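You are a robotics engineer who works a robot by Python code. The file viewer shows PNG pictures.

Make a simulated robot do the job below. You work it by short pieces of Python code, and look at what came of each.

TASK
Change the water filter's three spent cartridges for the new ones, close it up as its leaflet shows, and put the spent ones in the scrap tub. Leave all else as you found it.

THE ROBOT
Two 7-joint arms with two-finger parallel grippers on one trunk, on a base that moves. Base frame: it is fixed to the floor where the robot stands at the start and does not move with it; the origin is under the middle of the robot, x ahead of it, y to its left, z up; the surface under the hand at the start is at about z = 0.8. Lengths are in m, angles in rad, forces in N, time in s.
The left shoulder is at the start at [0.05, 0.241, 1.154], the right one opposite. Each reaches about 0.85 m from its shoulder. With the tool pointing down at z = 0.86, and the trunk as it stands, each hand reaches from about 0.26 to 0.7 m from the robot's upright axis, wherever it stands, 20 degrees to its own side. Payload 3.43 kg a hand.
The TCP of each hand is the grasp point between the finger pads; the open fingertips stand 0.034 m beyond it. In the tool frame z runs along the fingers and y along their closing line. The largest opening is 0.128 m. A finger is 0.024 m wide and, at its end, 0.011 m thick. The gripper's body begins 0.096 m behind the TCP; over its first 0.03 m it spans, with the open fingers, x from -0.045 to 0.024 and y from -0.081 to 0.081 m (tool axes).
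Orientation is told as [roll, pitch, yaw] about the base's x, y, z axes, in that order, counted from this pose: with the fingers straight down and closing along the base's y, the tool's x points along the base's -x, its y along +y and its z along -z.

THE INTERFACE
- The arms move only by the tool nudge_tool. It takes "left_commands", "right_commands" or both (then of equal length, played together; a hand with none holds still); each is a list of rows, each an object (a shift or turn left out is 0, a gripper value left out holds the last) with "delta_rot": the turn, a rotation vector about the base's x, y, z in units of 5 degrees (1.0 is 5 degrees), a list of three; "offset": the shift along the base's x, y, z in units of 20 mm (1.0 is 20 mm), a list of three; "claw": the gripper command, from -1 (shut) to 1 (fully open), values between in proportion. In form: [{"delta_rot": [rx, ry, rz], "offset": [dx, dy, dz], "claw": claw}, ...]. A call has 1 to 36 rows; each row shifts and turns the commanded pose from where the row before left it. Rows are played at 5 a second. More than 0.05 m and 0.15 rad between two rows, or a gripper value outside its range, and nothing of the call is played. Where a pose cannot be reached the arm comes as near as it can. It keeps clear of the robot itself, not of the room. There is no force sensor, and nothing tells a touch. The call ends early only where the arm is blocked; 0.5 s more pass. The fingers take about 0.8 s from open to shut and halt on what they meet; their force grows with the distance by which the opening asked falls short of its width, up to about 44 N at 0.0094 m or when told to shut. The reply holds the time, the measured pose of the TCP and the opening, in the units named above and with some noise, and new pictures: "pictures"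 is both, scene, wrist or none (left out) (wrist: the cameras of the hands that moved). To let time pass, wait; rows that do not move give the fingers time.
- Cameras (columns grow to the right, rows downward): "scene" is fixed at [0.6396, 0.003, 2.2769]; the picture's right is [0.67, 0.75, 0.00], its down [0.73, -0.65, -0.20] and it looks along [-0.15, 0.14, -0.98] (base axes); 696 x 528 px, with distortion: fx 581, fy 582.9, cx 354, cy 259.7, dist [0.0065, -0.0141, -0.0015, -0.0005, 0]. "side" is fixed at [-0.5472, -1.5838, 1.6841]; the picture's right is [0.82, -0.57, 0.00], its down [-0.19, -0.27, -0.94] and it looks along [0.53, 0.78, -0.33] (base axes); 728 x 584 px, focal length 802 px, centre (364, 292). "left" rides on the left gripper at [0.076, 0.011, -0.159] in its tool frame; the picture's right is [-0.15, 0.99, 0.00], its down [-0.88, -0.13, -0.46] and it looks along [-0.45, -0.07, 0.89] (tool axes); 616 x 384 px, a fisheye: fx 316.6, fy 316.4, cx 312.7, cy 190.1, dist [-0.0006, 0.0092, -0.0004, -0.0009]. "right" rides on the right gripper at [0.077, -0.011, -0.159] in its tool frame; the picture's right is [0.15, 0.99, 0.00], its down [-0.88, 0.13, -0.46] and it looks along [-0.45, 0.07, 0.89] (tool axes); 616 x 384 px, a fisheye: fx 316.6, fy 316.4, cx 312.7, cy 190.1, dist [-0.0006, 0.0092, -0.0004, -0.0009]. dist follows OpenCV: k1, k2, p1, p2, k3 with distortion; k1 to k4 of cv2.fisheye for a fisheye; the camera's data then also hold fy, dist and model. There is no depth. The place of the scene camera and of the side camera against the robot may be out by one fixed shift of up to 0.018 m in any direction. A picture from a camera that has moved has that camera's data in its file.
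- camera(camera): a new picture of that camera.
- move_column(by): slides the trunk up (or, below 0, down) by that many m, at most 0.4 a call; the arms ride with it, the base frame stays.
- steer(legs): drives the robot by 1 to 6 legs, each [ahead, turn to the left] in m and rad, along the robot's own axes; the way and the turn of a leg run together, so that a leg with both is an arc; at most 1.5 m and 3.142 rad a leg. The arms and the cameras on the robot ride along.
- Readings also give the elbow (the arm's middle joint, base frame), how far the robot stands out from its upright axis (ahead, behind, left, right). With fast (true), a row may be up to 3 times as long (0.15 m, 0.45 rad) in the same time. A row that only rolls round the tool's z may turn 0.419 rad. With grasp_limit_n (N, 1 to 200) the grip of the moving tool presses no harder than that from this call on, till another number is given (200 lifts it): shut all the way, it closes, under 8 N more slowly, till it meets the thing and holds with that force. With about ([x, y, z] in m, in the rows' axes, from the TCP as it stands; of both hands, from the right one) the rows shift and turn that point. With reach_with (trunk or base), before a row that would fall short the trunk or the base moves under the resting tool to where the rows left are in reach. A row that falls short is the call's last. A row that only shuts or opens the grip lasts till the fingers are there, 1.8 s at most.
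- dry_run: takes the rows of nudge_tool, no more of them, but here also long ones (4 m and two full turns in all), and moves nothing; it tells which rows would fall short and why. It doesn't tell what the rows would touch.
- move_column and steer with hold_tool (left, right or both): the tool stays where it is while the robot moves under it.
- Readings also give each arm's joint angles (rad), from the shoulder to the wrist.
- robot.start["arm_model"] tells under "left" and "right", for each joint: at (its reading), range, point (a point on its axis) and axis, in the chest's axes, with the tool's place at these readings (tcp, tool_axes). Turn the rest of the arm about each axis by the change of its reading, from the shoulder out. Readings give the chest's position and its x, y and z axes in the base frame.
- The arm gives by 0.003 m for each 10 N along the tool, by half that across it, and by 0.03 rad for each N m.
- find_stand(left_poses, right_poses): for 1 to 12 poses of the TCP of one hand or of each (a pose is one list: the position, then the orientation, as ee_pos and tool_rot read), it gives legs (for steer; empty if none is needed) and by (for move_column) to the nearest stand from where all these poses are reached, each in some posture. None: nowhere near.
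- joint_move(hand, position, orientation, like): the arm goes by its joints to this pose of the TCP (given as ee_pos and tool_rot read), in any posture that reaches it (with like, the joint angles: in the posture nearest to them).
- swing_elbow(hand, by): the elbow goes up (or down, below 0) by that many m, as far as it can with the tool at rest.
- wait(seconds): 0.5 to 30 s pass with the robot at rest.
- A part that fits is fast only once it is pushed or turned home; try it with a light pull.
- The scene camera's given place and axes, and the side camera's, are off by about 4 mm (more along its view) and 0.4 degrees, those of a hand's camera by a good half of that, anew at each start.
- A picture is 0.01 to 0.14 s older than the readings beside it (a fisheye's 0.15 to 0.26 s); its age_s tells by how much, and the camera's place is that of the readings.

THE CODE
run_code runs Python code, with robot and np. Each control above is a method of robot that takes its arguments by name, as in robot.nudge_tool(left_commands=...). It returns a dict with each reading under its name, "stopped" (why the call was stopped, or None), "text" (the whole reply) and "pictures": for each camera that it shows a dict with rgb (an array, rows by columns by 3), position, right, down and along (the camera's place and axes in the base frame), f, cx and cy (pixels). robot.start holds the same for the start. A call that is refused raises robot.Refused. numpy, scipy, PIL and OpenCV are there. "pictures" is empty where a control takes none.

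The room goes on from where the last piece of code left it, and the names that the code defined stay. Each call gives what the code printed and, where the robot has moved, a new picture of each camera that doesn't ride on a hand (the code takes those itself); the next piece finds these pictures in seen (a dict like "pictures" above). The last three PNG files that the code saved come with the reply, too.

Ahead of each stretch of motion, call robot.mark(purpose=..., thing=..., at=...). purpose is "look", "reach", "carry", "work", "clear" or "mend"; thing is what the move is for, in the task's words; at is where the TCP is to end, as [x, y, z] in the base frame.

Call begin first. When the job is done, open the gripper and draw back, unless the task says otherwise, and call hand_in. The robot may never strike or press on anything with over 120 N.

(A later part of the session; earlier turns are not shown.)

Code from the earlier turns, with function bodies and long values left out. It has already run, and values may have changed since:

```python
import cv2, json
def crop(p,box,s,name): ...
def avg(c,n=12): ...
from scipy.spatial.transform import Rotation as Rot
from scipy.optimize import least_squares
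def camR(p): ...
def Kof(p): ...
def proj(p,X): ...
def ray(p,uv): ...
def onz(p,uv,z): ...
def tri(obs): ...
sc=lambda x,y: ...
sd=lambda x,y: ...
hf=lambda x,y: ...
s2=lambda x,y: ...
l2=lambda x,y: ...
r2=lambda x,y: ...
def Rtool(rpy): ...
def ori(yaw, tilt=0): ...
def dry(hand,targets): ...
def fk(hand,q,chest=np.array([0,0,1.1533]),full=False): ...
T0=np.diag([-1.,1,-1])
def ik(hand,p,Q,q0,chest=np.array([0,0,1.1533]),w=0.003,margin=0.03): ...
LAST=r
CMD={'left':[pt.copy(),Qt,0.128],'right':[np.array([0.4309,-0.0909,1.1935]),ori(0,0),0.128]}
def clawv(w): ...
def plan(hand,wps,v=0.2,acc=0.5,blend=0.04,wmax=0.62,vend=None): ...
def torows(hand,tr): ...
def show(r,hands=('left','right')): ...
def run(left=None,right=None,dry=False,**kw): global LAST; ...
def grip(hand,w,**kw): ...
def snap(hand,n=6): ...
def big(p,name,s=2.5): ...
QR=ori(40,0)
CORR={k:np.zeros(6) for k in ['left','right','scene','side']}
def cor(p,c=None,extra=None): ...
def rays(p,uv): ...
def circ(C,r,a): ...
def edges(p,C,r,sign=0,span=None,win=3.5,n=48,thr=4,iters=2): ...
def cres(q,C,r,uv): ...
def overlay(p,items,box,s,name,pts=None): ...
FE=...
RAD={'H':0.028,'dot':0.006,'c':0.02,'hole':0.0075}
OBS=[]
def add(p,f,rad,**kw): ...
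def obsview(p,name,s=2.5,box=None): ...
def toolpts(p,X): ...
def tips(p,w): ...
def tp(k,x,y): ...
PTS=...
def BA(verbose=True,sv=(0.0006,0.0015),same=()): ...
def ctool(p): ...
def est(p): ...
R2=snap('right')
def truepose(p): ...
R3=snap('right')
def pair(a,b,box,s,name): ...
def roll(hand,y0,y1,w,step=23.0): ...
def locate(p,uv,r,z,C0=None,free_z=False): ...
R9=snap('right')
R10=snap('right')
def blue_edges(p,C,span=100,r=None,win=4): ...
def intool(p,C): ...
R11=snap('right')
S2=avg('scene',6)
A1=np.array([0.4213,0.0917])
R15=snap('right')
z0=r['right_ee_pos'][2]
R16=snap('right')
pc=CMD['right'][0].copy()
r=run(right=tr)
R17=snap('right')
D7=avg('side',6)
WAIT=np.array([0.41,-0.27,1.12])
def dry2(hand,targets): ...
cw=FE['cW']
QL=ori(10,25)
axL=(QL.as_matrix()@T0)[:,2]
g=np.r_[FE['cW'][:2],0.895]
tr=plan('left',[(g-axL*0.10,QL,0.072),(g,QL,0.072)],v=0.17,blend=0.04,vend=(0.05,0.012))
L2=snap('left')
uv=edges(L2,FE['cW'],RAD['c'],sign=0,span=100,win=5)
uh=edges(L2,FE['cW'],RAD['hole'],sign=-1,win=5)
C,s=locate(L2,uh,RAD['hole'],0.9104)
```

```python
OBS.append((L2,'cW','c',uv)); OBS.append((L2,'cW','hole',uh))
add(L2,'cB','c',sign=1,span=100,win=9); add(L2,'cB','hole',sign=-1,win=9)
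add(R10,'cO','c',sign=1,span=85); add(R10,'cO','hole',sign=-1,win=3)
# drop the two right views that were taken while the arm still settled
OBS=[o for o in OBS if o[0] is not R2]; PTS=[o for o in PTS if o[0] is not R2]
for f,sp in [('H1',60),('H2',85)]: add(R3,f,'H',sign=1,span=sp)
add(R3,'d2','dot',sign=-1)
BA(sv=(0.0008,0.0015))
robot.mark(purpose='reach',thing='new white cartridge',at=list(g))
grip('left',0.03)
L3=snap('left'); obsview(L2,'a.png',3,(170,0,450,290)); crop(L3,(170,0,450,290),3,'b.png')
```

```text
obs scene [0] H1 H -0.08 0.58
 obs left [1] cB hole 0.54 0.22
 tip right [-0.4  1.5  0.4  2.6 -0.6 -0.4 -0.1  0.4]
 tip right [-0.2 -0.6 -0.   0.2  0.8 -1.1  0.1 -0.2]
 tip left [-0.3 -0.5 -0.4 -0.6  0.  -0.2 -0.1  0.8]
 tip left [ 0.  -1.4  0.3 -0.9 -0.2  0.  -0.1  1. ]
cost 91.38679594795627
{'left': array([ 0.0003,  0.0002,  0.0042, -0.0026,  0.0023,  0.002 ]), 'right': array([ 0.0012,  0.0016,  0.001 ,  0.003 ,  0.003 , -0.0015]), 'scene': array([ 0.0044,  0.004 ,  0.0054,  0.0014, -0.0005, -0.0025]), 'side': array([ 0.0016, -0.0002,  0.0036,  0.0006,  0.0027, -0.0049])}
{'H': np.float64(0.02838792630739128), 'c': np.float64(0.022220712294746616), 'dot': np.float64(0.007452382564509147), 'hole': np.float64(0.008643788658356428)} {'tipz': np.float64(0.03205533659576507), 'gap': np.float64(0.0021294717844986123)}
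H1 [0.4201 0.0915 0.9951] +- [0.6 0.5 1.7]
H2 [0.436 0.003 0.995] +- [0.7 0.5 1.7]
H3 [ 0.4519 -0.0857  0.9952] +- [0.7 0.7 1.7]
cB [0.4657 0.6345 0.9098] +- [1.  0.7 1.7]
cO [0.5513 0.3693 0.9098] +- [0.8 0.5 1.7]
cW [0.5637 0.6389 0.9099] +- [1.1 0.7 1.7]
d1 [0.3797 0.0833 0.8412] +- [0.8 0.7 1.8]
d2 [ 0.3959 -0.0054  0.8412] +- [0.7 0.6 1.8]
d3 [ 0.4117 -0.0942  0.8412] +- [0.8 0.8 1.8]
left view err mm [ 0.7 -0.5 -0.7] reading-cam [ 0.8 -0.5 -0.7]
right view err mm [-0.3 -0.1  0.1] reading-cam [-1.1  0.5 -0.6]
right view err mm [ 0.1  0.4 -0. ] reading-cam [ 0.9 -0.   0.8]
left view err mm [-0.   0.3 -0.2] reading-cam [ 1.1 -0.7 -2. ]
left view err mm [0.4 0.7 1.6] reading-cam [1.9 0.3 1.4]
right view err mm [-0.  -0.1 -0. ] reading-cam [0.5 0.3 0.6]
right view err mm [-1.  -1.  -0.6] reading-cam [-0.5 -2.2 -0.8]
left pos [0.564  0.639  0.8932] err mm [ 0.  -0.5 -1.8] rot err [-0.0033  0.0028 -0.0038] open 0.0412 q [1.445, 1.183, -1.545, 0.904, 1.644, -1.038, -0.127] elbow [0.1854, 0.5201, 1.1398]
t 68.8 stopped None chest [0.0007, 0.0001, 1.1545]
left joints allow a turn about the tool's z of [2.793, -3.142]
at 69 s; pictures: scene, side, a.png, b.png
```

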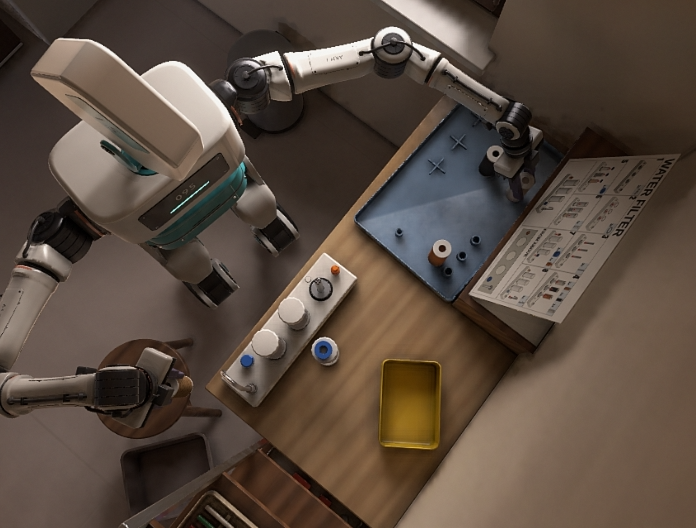

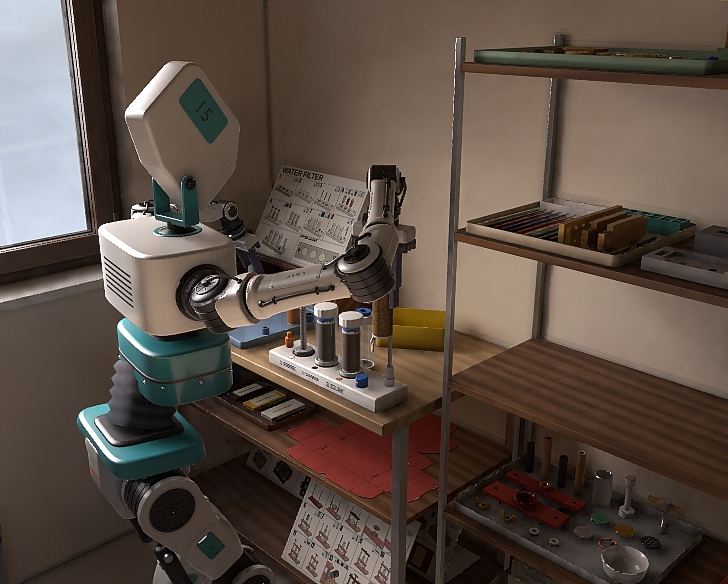

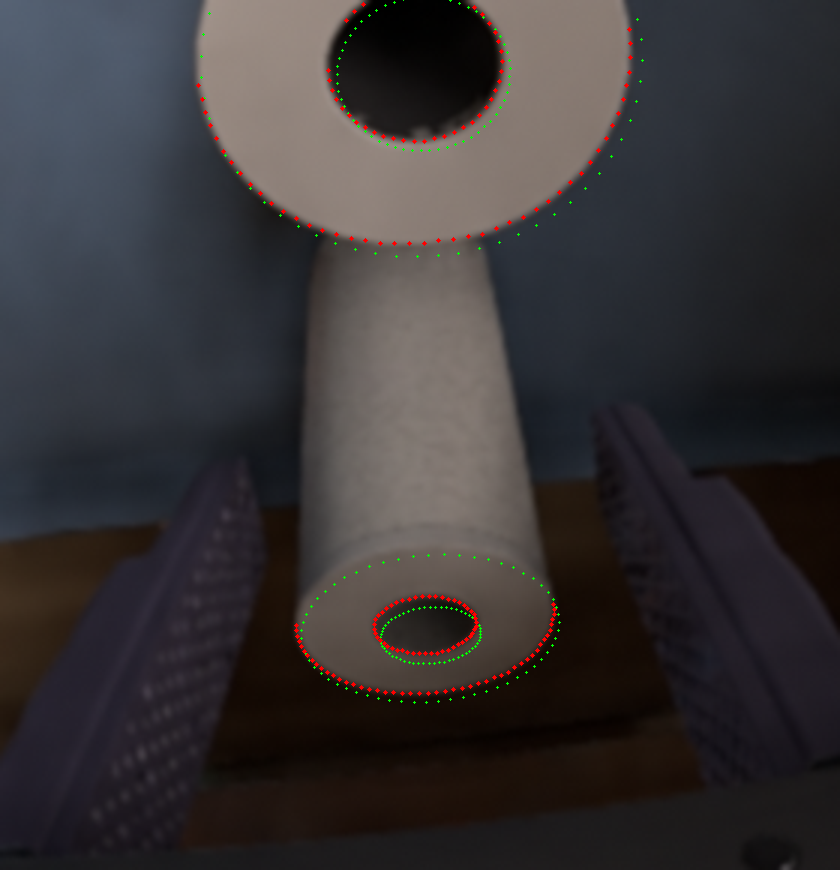

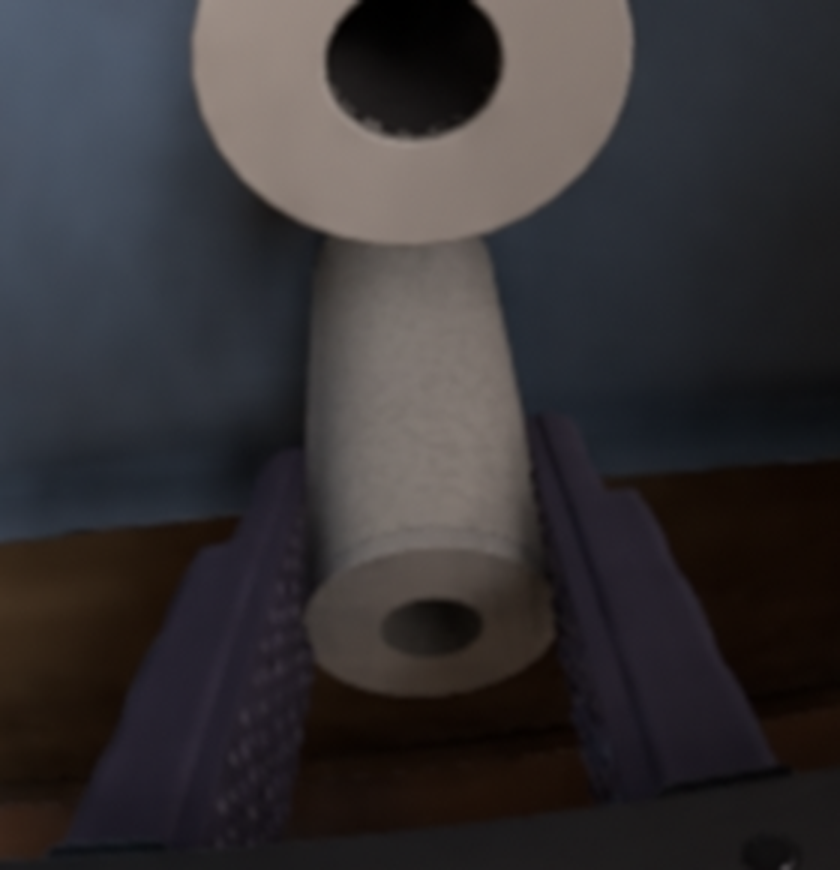

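```python
hov=np.r_[A1,1.098]
robot.mark(purpose='carry',thing='new white cartridge',at=list(hov))
tr=plan('left',[(g+[-0.004,0,0.06],),([0.50,0.52,1.07],),(np.r_[A1+[0,0.03],1.11],),(hov,)],v=0.21,blend=[0.04,0.08,0.03],vend=(0.05,0.006))
run(left=tr+[tr[-1]])
L4=snap('left'); big(L4,'a.png'); crop(L4,(230,0,390,250),4.5,'b.png'); D7=avg('side',8); D7['hand']='side'; crop(D7,(270,240,340,370),8,'c.png')
```

```text
left pos [0.4202 0.0901 1.0966] err mm [-1.1 -1.6 -1.4] rot err [-0.0013  0.0021 -0.002 ] open 0.0412 q [1.974, 0.497, -1.449, 2.033, 1.597, -1.751, 1.693] elbow [0.3094, 0.3706, 1.2678]
t 73.1 stopped None chest [0.0003, -0.0001, 1.1553]
left joints allow a turn about the tool's z of [4.538, -1.222]
at 73 s; pictures: scene, side, a.png, b.png, c.png
```

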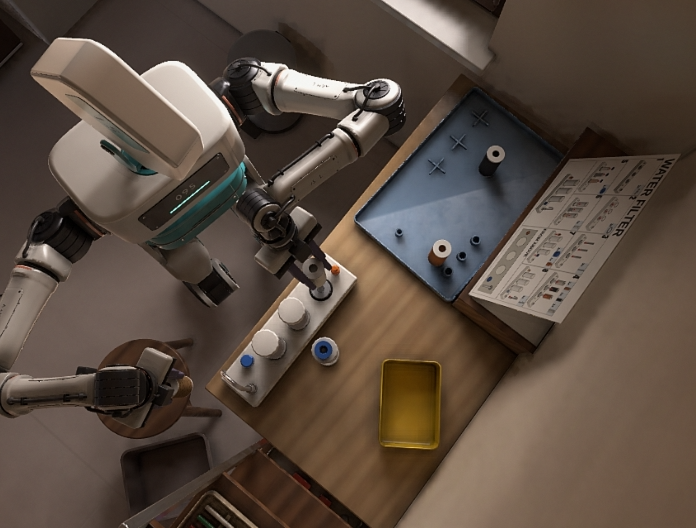

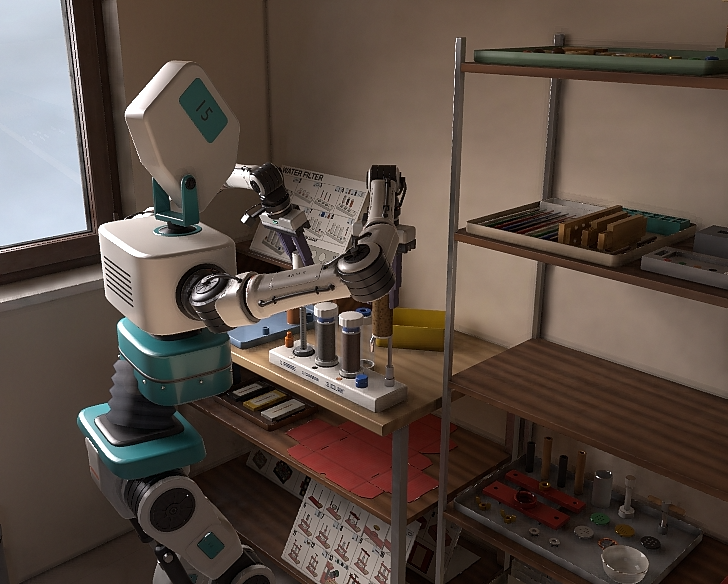

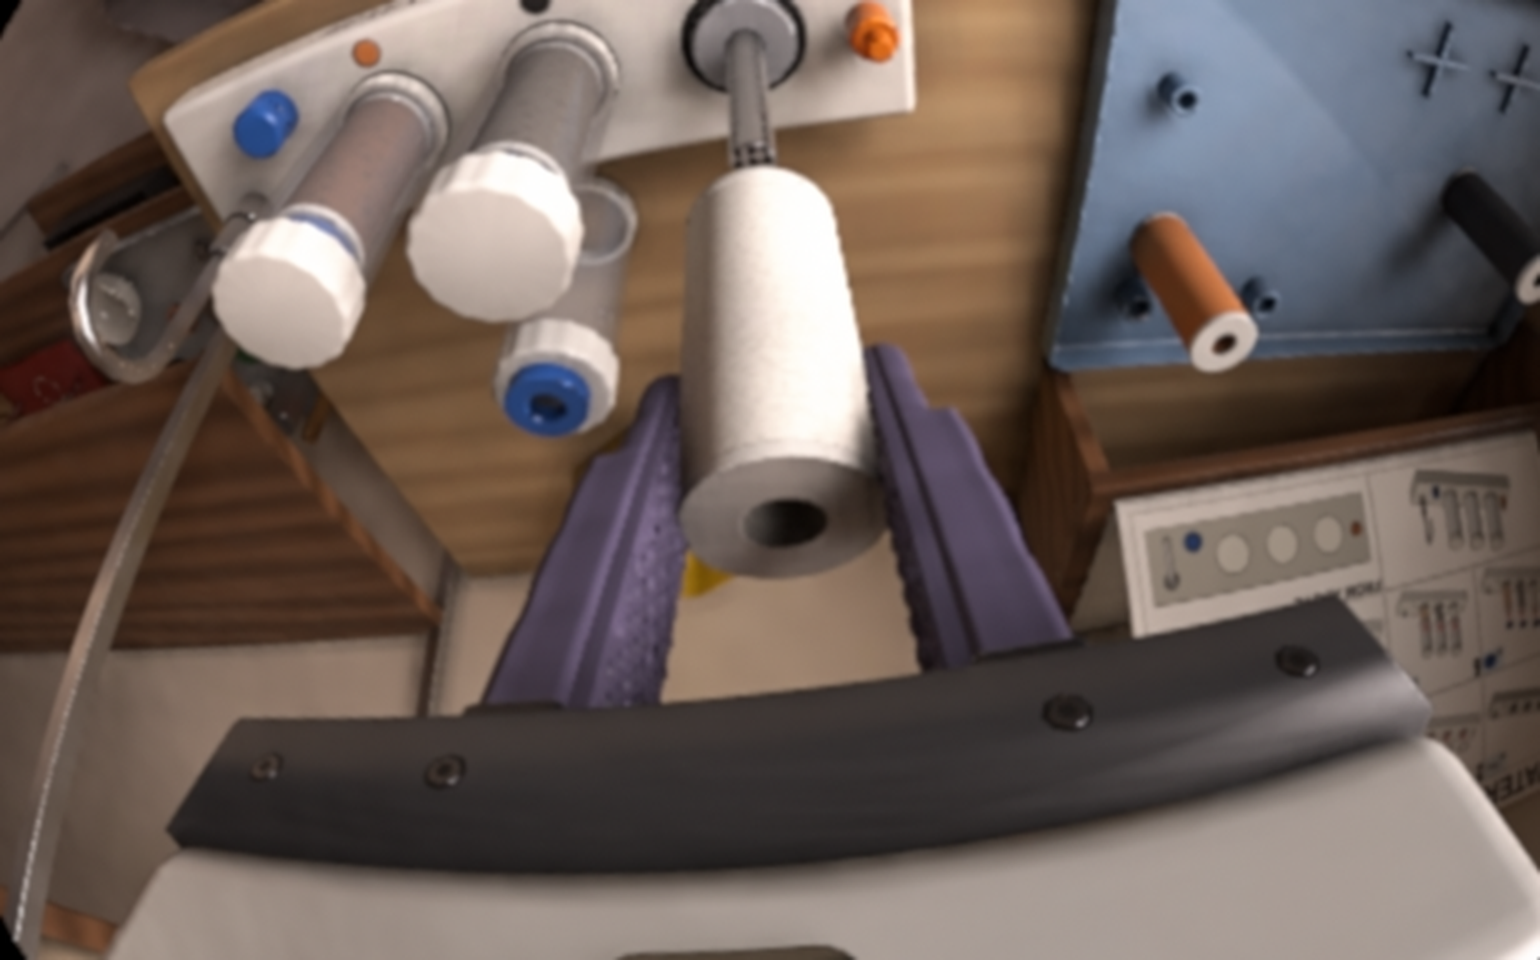

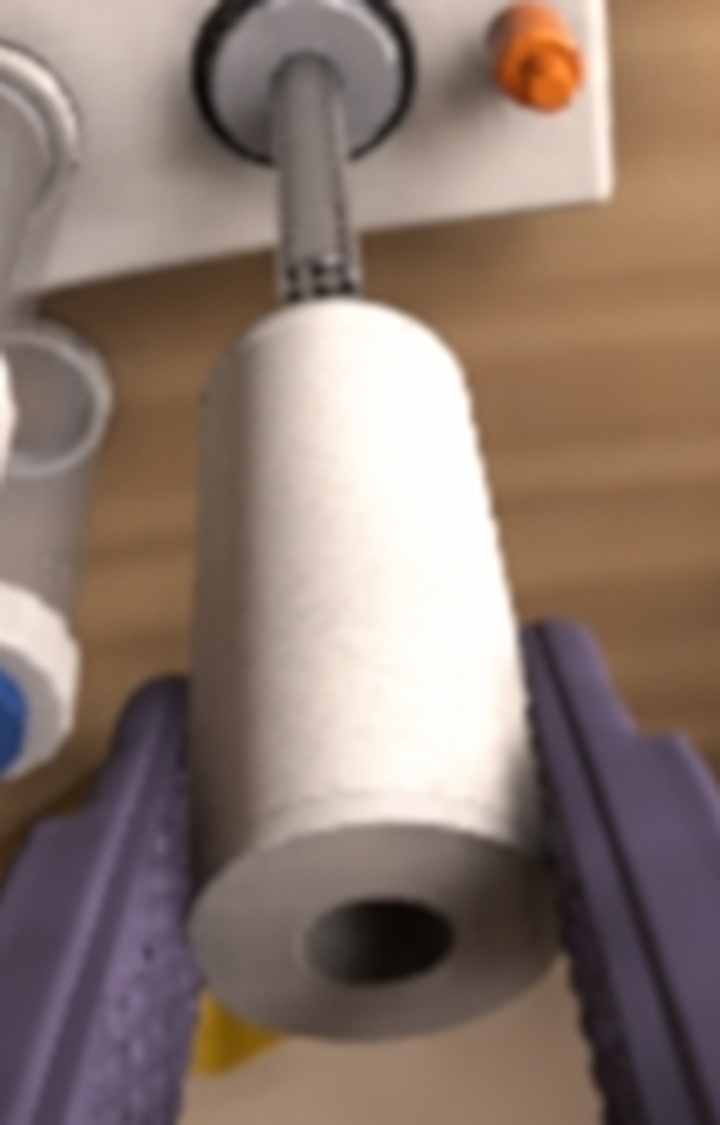

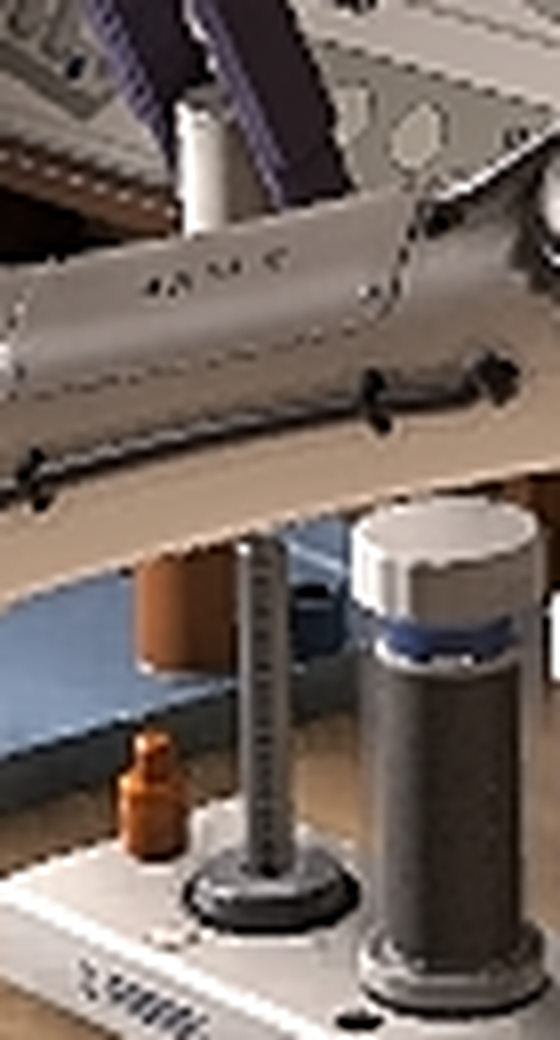

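```python
S2['hand']='scene'; S3=avg('scene',8); S3['hand']='scene'
FE['O1']=np.r_[A1,0.843]; RAD['O']=0.0298
for k in ['H2','H3','d1','d2','d3']: FE[k+'b']=FE[k]+[0.001,0,0]
n0=len(OBS)
for p in [R10,R11,R15,R16]: add(p,'O1','O',sign=-1,span=-80,win=3)
add(L4,'O1','O',sign=-1,span=list(range(-110,-28,4))+list(range(28,111,4)),win=3)
add(S3,'O1','O',sign=-1,span=-110,win=2)
for p in [L4,S3,R9]:
    for f in ['H2b','H3b']: add(p,f,'H',sign=1,span=70,win=4)
add(L4,'d3b','dot',sign=-1); add(L4,'cO','c',sign=1,span=85); add(L4,'cO','hole',sign=-1,win=2.5)
for p in [R15,R16]: add(p,'d2b','dot',sign=-1)
def corx(p): return cor(p,None,p.get('ex'))
BA(sv=(0.0008,0.0015),same=[('H2','H2b','H3b'),('d2','d2b','d3b')])
obsview(L4,'a.png',4,(60,0,520,170))
```

```text
obs scene [0] H1 H -0.09 0.58
 obs scene [0] H3 H -0.08 0.54
 obs left [1] d2 dot 0.53 0.08
 obs left [1] cB hole 0.53 0.22
 obs scene [12] H2b H 0.05 0.58
 obs scene [12] H3b H 0.05 0.58
 obs left [11] cO hole 0.53 0.17
 tip right [-0.5  1.5  0.3  2.5 -0.8 -0.4 -0.4  0.4]
 tip right [-0.3 -0.6 -0.1  0.2  0.6 -1.1 -0.2 -0.3]
 tip left [-0.5 -0.4 -0.6 -0.4  0.  -0.3 -0.1  0.8]
 tip left [-0.2 -1.3  0.1 -0.7 -0.2 -0.1 -0.1  1. ]
cost 127.6866337902749
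{'left': array([ 0.0003, -0.0002,  0.0052, -0.0031,  0.0027,  0.0031]), 'right': array([ 0.0012,  0.001 ,  0.0016,  0.0011,  0.0038, -0.0018]), 'scene': array([ 0.0043,  0.0042,  0.005 ,  0.0013, -0.0002, -0.0019]), 'side': array([ 0.0015,  0.001 ,  0.0029,  0.0006,  0.0029, -0.0047])}
{'H': np.float64(0.028357553772603256), 'O': np.float64(0.029558039812195153), 'c': np.float64(0.02223706699905828), 'dot': np.float64(0.007577509164935466), 'hole': np.float64(0.008628850498857518)} {'tipz': np.float64(0.03258686248499316), 'gap': np.float64(0.001936065063254632)}
H1 [0.4202 0.0915 0.994 ] +- [0.5 0.4 1.4]
H2 [0.4362 0.0029 0.994 ] +- [0.5 0.5 1.4]
H2b [0.4362 0.003  0.9938] +- [0.6 0.5 1.4]
H3 [ 0.4521 -0.0859  0.9941] +- [0.6 0.6 1.4]
H3b [ 0.452  -0.0857  0.9941] +- [0.6 0.6 1.4]
O1 [0.4224 0.091  0.8407] +- [0.5 0.4 2. ]
cB [0.4664 0.6348 0.9089] +- [0.8 0.7 1.5]
cO [0.5518 0.3695 0.9089] +- [0.7 0.5 1.5]
cW [0.5644 0.6392 0.909 ] +- [0.9 0.7 1.5]
d1 [0.38   0.0834 0.8399] +- [0.7 0.6 1.6]
d2 [ 0.3961 -0.0054  0.84  ] +- [0.6 0.5 1.6]
d2b [ 0.3973 -0.0051  0.84  ] +- [0.6 0.6 1.6]
d3 [ 0.4119 -0.0943  0.8399] +- [0.7 0.7 1.6]
d3b [ 0.4122 -0.0937  0.84  ] +- [0.8 0.7 1.6]
left view err mm [ 0.7 -0.4 -0.6] reading-cam [ 0.8 -0.5 -0.7]
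right view err mm [-0.4 -0.3 -0.2] reading-cam [-1.1  0.5 -0.6]
right view err mm [ 0.1  0.2 -0.2] reading-cam [ 0.9 -0.   0.8]
left view err mm [-0.1  0.3  0. ] reading-cam [ 1.1 -0.7 -2. ]
left view err mm [0.4 0.9 1.7] reading-cam [1.9 0.3 1.4]
right view err mm [ 0.5 -0.1 -0.3] reading-cam [0.5 0.3 0.6]
right view err mm [-1.  -1.2 -0.9] reading-cam [-0.5 -2.2 -0.8]
right view err mm [ 0.4 -0.4  0.1] reading-cam [-0.5  1.2 -0.9]
right view err mm [-0.5  0.3  0.1] reading-cam [-1.3  0.4  0.1]
right view err mm [-0.4  0.1 -0.3] reading-cam [-1.2  0.3  0.2]
left view err mm [ 0.4  0.6 -0.4] reading-cam [ 0.4 -0.8 -0.1]
right view err mm [-0.3 -0.6  1.3] reading-cam [-0.2 -0.3 -0.2]
at 73 s; pictures: a.png
```

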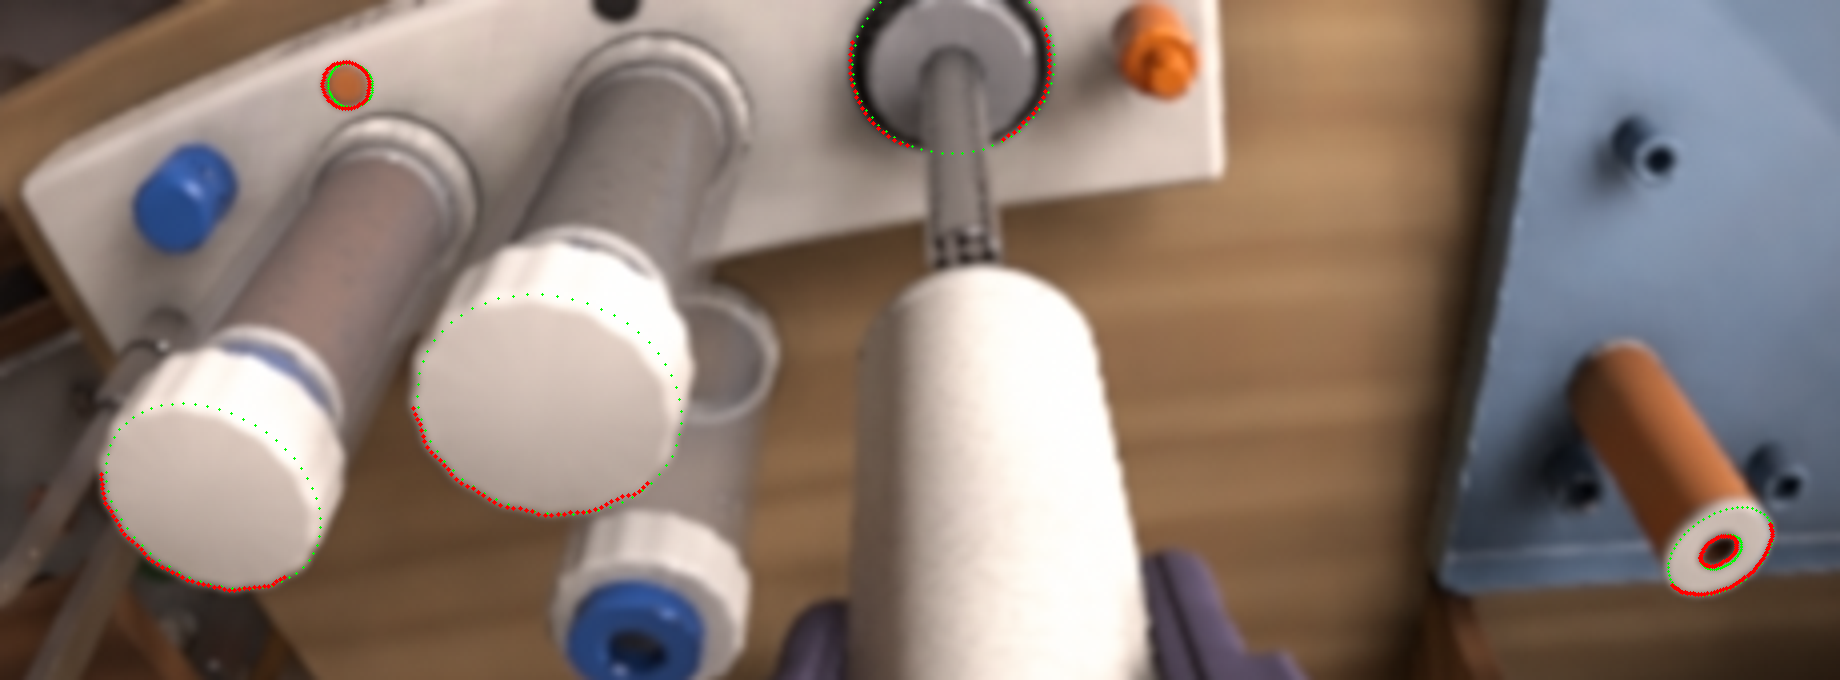

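```python
def cor(p,c=None,extra=None):
    if c is None:
        c=CORR[p['hand']]; extra=p.get('ex') if extra is None else extra
    if extra is not None: c=c+extra
    R=camR(p); q=dict(p); q['position']=np.array(p['position'])+c[:3]@R
    R2=Rot.from_rotvec(c[3:]).as_matrix().T@R
    q['right'],q['down'],q['along']=R2; return q
def camxf(pa,pb,X):
    """a point that rides with the camera: from view pa to view pb"""
    a,b=cor(pa),cor(pb); return b['position']+(camR(a)@(X-a['position']))@camR(b)
CL=0.105
def held_cart(p,C0,sgn=0):
    uo=edges(p,C0,RAD['c'],sign=0,span=65,win=4,thr=2); uh=edges(p,C0,RAD['hole'],sign=-1,win=4,thr=2); q=cor(p)
    f=least_squares(lambda x:np.r_[cres(q,x,RAD['c'],uo),cres(q,x,RAD['hole'],uh),(x[2]-C0[2])/0.0003],C0,x_scale=1e-3,loss='soft_l1',f_scale=0.5); C=f.x
    B0=C-[0,0,CL]; ub=edges(p,B0,RAD['c'],sign=sgn,span=-75,win=3); B,s=locate(p,ub,RAD['c'],B0[2],B0)
    return C,B,np.vstack([uo,uh,ub]),(np.std(f.fun),s)
C0=camxf(L2,L4,FE['cW']); print('pred top',C0)
C,B,uv,s=held_cart(L4,C0); print(C,B,s,truepose(L4)[0])
tube=np.r_[FE['O1'][:2],0.963]
overlay(L4,[(C,RAD['c']),(B,RAD['c']),(tube,0.0075),(np.r_[tube[:2],0.852],0.0075),(np.r_[tube[:2],0.852],0.024)],(255,0,365,120),9,'a.png',uv)
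```

```text
pred top [0.4222 0.091  1.1119]
[0.4226 0.0921 1.112 ] [0.4217 0.0919 1.007 ] (np.float64(0.3758807943315447), np.float64(0.4303612858860232)) [0.4202 0.0915 1.0963]
at 73 s; pictures: a.png
```

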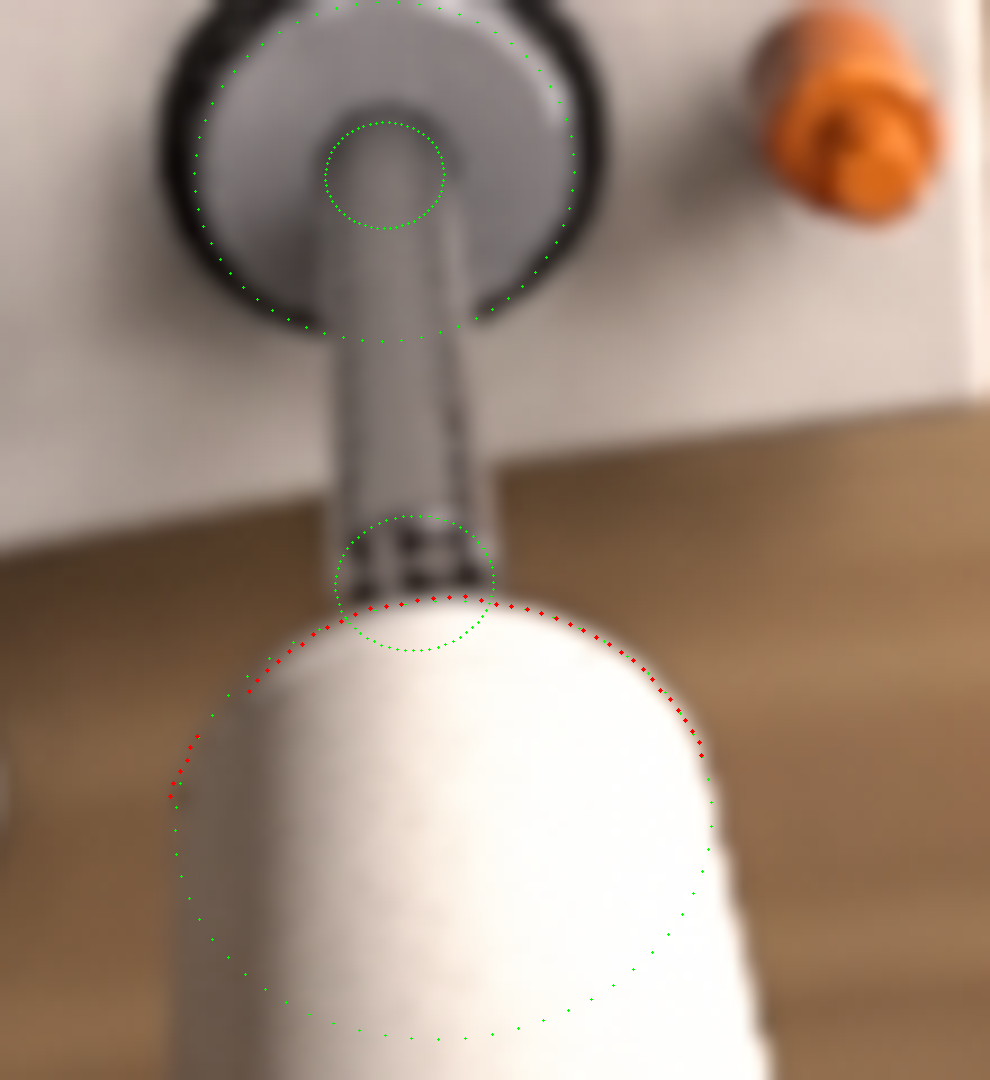

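```python
pi_=CMD['left'][0]+[0.0003,-0.0011,0]
robot.mark(purpose='carry',thing='new white cartridge',at=list(np.r_[A1,0.94]))
tr=plan('left',[(pi_+[0,0,-0.015],),(pi_+[0,0,-0.051],)],v=0.07,vend=(0.02,0.012))
r=run(left=tr+[tr[-1]])
L5=snap('left'); crop(L5,(240,0,380,130),7,'a.png')
```

```text
left pos [0.4217 0.0895 1.0447] err mm [ 0.1 -1.1 -2.3] rot err [ 0.0005  0.0025 -0.0031] open 0.0412 q [1.885, 0.503, -1.517, 2.103, 1.485, -1.695, 1.752] elbow [0.3181, 0.3724, 1.2401]
t 74.8 stopped None chest [0.0004, -0.0002, 1.1553]
left joints allow a turn about the tool's z of [4.712, -1.222]
at 75 s; pictures: scene, side, a.png
```

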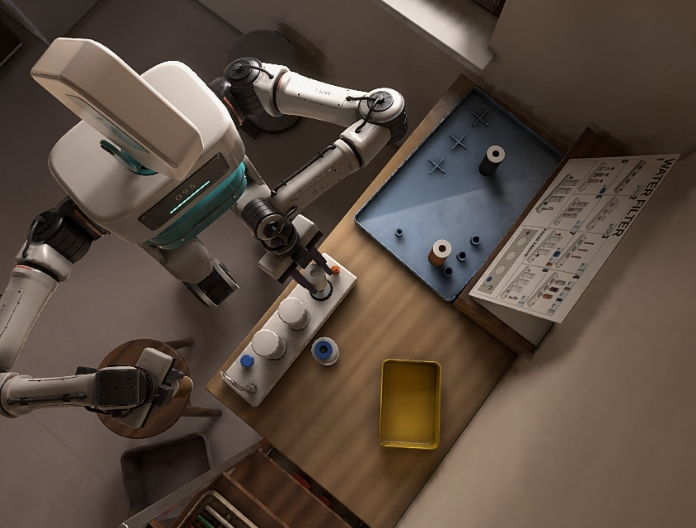

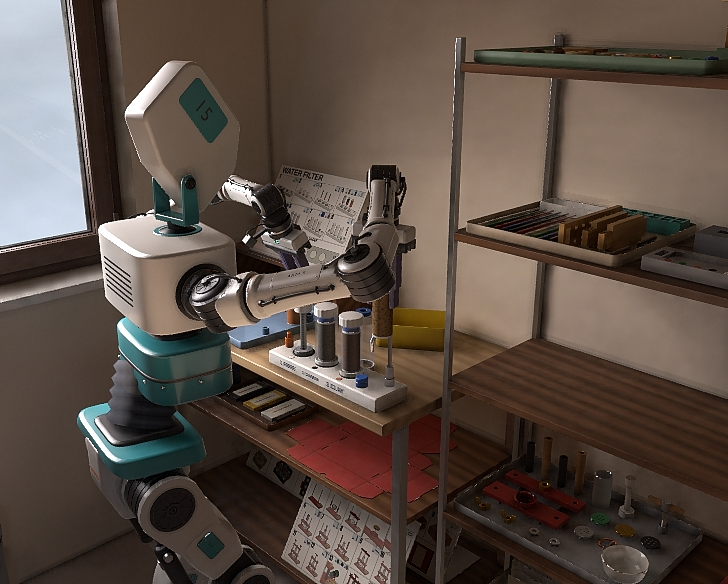

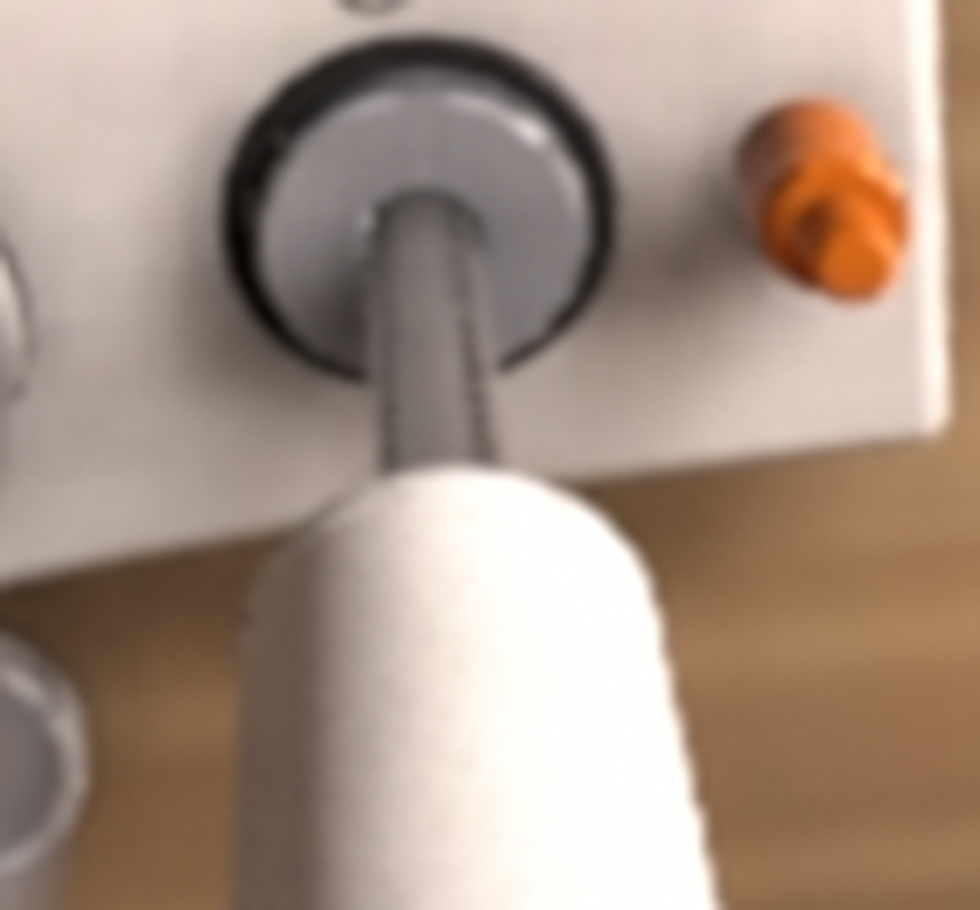

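```python
pi_=CMD['left'][0].copy(); pi_[:2]+=[0.0002,0.0003]
robot.mark(purpose='work',thing='new white cartridge',at=list(np.r_[A1,0.94]))
tr=plan('left',[(np.r_[pi_[:2],0.9385],)],v=0.10,vend=(0.02,0.008))
r=run(left=tr+[tr[-1]])
L6=snap('left'); crop(L6,(200,0,420,240),4,'a.png'); D8=avg('side',8); crop(D8,(275,280,345,370),11,'b.png')
```

```text
left pos [0.4216 0.0911 0.9421] err mm [-0.2  0.2  3.6] rot err [ 0.0003  0.0034 -0.0011] open 0.0412 q [1.696, 0.499, -1.696, 2.168, 1.206, -1.574, 1.857] elbow [0.3281, 0.3712, 1.1912]
t 76.9 stopped None chest [-0.0008, -0.0007, 1.1567]
left joints allow a turn about the tool's z of [4.887, -1.396]
at 77 s; pictures: scene, side, a.png, b.png
```

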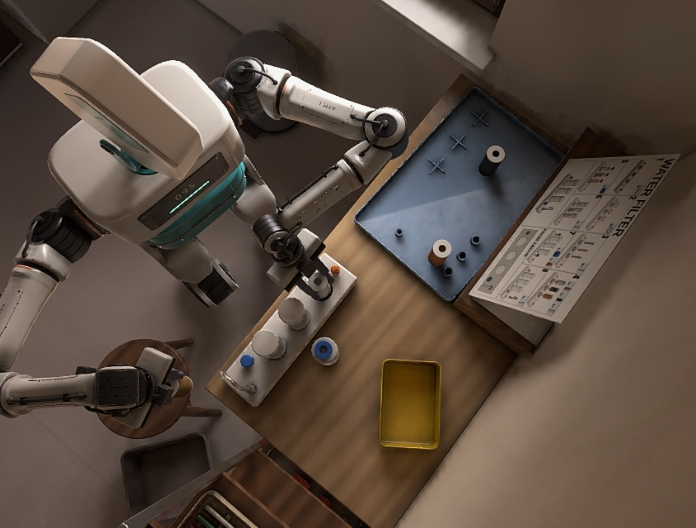

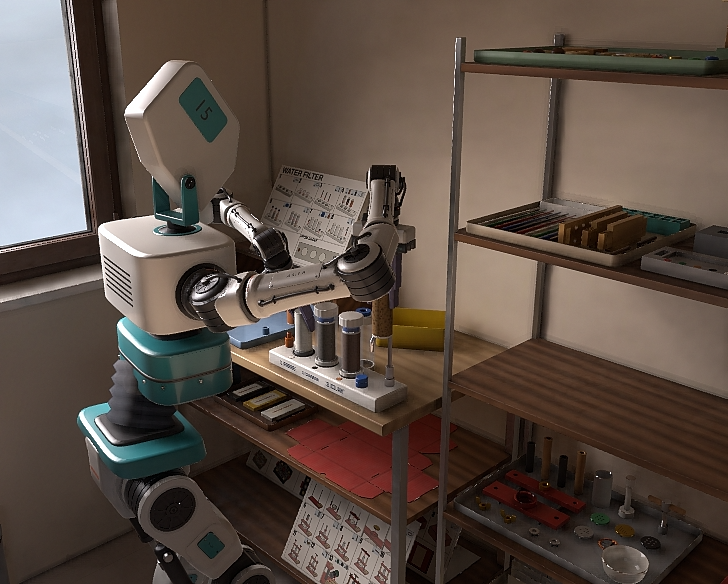

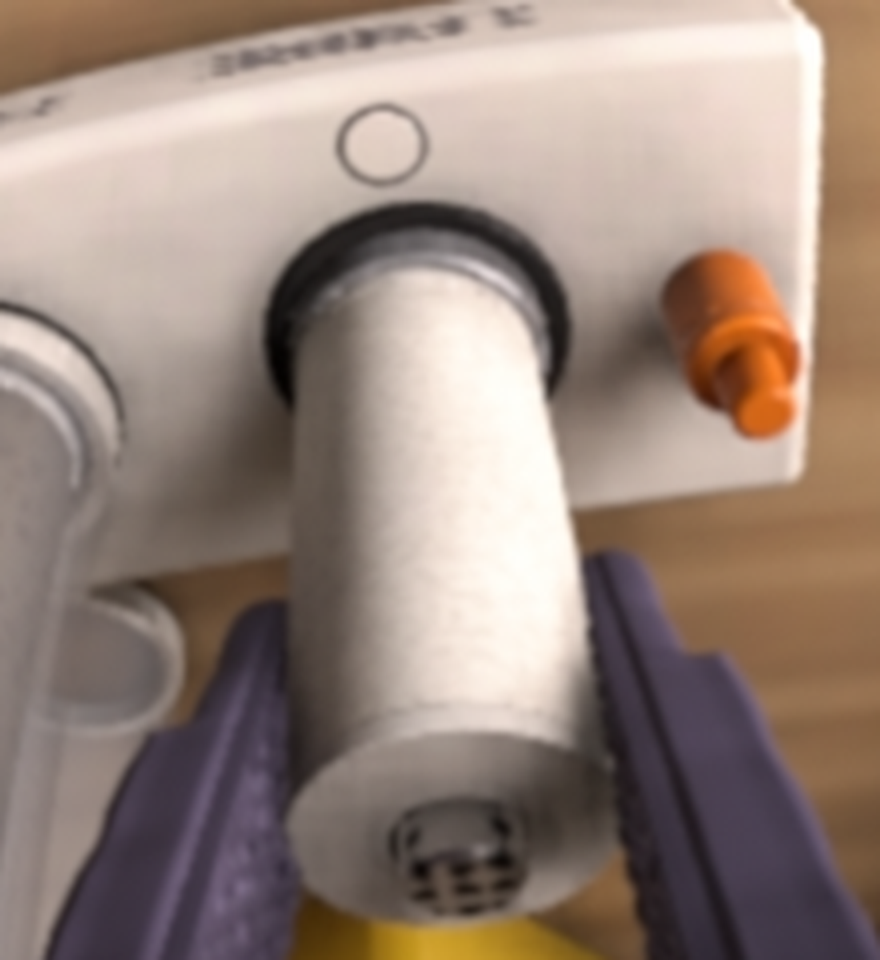

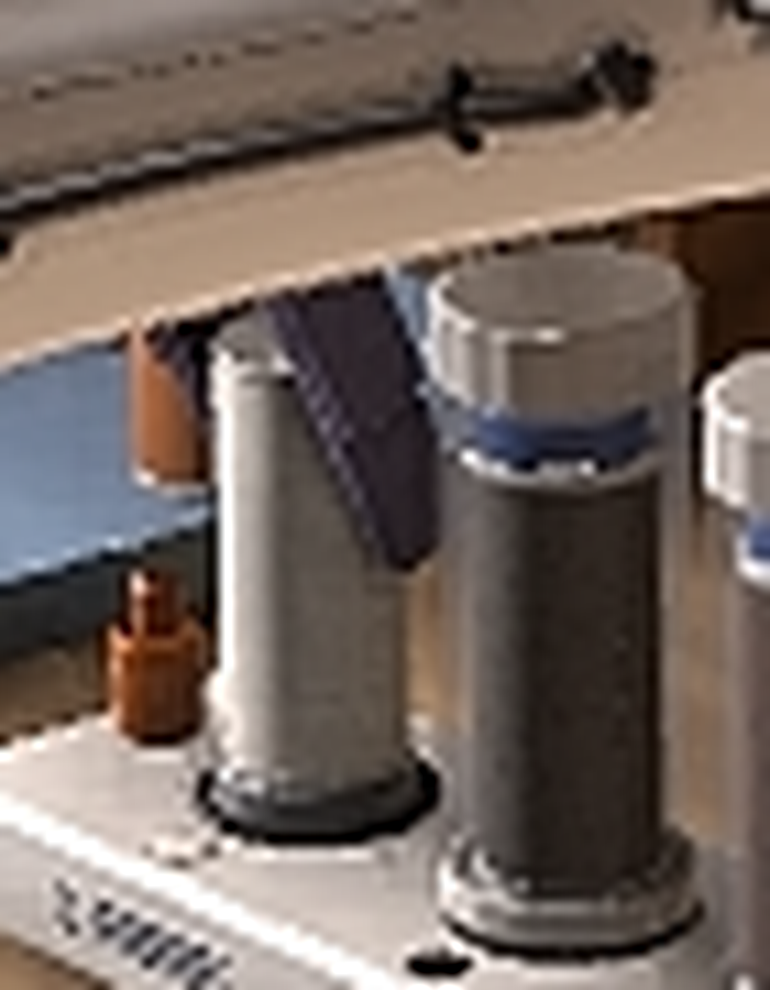

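```python
def shift(a,b,box):
    x0,y0,x1,y1=box; A=cv2.cvtColor(a['rgb'],cv2.COLOR_RGB2GRAY)[y0:y1,x0:x1].astype(np.float32); B=cv2.cvtColor(b['rgb'],cv2.COLOR_RGB2GRAY)[y0:y1,x0:x1].astype(np.float32)
    W=np.eye(2,3,dtype=np.float32); cv2.findTransformECC(A,B,W,cv2.MOTION_TRANSLATION,(3,100,1e-6),None,3); return W[:,2]
robot.mark(purpose='work',thing='new white cartridge',at=list(np.r_[A1,0.943]))
q=CMD['left'][0].copy()
tr=[(np.r_[q[:2],z],QL,0.03) for z in (0.942,0.9452,0.9452)]
r=run(left=tr); L7=snap('left')
print('dot',shift(L6,L7,(278,20,312,50)),'inlet',shift(L6,L7,(360,55,402,115)),'top',shift(L6,L7,(275,180,355,200)),'tube',shift(L6,L7,(300,208,332,232)))
pair(L6,L7,(240,10,400,240),4,'a.png')
```

```text
left pos [0.422  0.0916 0.9454] err mm [0.2 0.7 0.2] rot err [-0.0009  0.0053 -0.0015] open 0.0412 q [1.702, 0.501, -1.689, 2.166, 1.218, -1.578, 1.85] elbow [0.3275, 0.3734, 1.1928]
t 77.7 stopped None chest [-0.0006, -0.0007, 1.1565]
left joints allow a turn about the tool's z of [4.887, -1.396]
dot [-0.3012 -1.9108] inlet [-0.774  -2.3801] top [ 0.3151 -0.0309] tube [-0.8839 -4.4114]
at 78 s; pictures: scene, side, a.png
```

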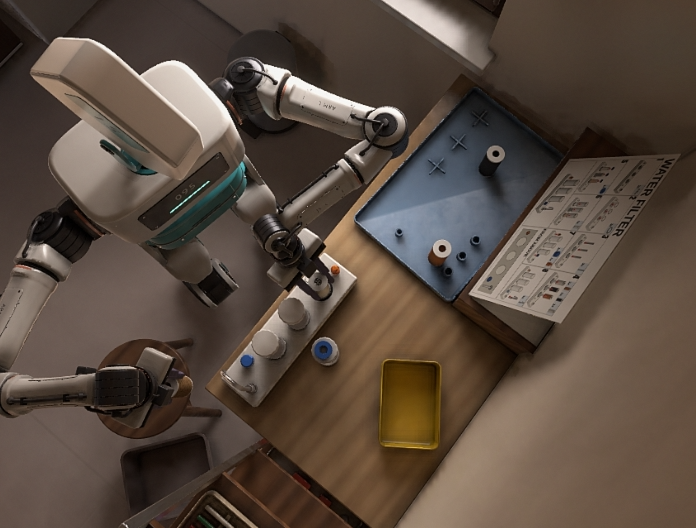

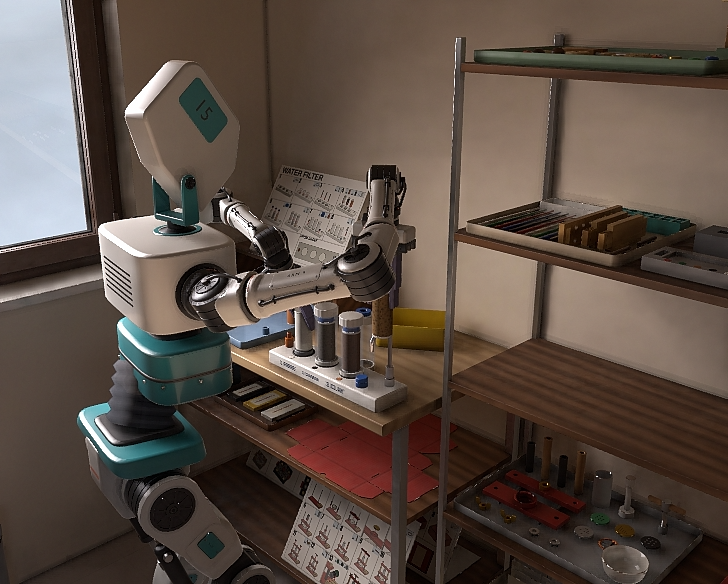

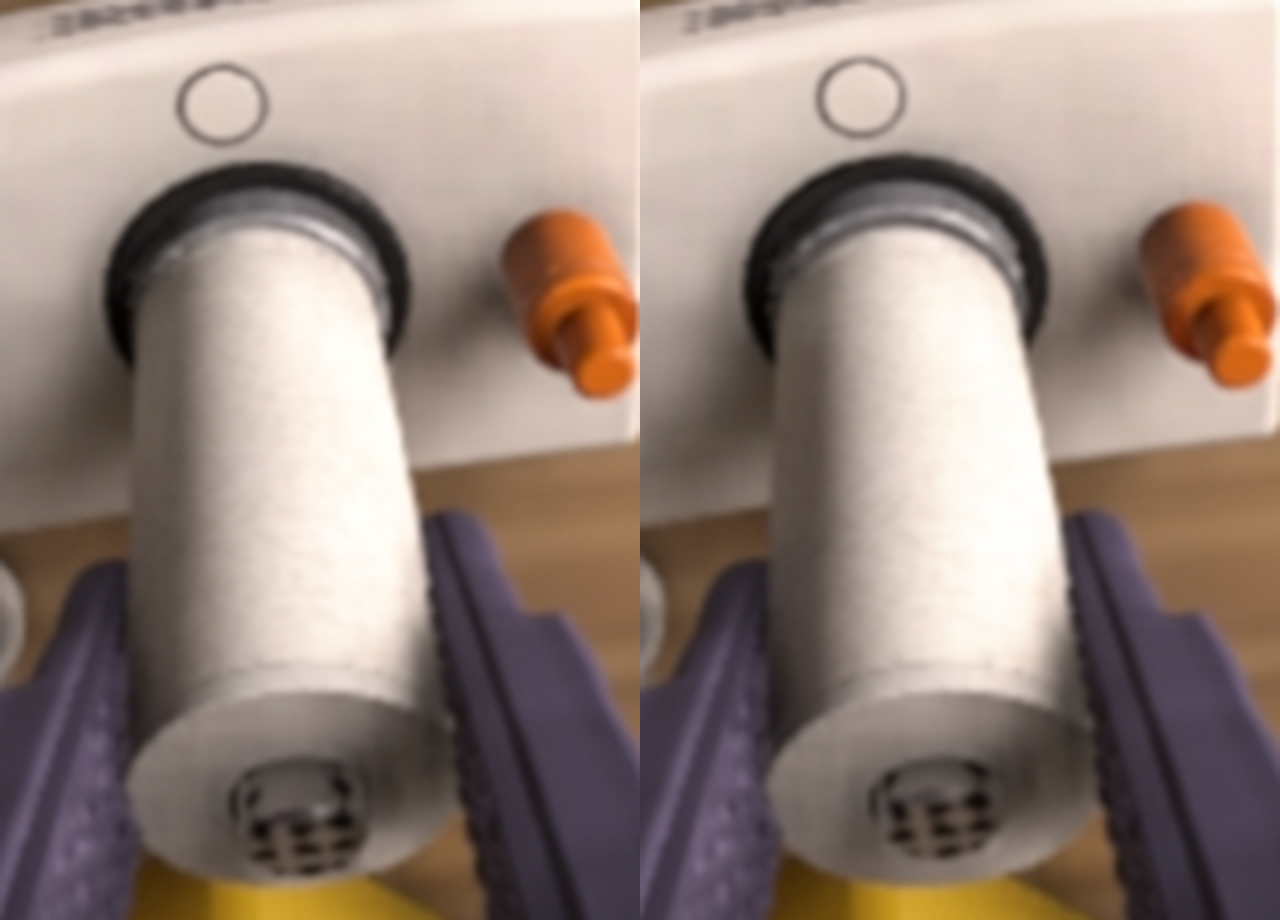

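```python
def protr(p,uv_dot,uv_hole,ztop):
    qq=cor(p); C=onz(qq,uv_hole,ztop); d=ray(qq,uv_dot); h=d[:2]; s=np.dot(C[:2]-qq['position'][:2],h)/np.dot(h,h); return (qq['position']+s*d)[2]-ztop
print('old',protr(R16,(230+390/4.8-.5,70+578/4.8-.5),(230+384/4.8-.5,70+545/4.8-.5),0.957),'new',protr(L6,(200+462/4-.5,888/4-.5),(200+457/4-.5,845/4-.5),0.957))
robot.mark(purpose='work',thing='new white cartridge',at=list(np.r_[A1,0.942]))
tr=[(np.r_[q[:2],z],QL,0.03) for z in (0.941,0.937,0.9335,0.9335)]
r=run(left=tr); L8=snap('left')
print('pressed: dot',shift(L6,L8,(278,20,312,50)),'tube',shift(L6,L8,(300,208,332,232)))
tr=[(np.r_[q[:2],z],QL,0.03) for z in (0.938,0.942,0.9438,0.9438)]
r=run(left=tr); L7=snap('left')
print('pulled: dot',shift(L6,L7,(278,20,312,50)),'tube',shift(L6,L7,(300,208,332,232)))
pair(L8,L7,(240,10,400,240),4,'a.png')
```

```text
old 0.008246600156132211 new 0.006668213635309339
left pos [0.4213 0.0901 0.9407] err mm [-0.5 -0.8  7.2] rot err [ 0.0003  0.0034 -0.0011] open 0.0412 q [1.691, 0.499, -1.695, 2.164, 1.204, -1.576, 1.852] elbow [0.3307, 0.3722, 1.1866]
t 78.6 stopped None chest [-0.0008, -0.0008, 1.1554]
left joints allow a turn about the tool's z of [4.887, -1.396]
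pressed: dot [-0.1808 -0.6064] tube [-0.239  -0.3527]
left pos [0.4214 0.0902 0.9441] err mm [-0.4 -0.7  0.3] rot err [-0.0006  0.0033  0.0005] open 0.0412 q [1.698, 0.503, -1.686, 2.168, 1.215, -1.581, 1.852] elbow [0.329, 0.3748, 1.1874]
t 79.5 stopped None chest [-0.0, -0.0007, 1.1563]
left joints allow a turn about the tool's z of [4.887, -1.396]
pulled: dot [-0.0737 -1.3143] tube [-0.4388 -2.5528]
at 80 s; pictures: scene, side, a.png
```

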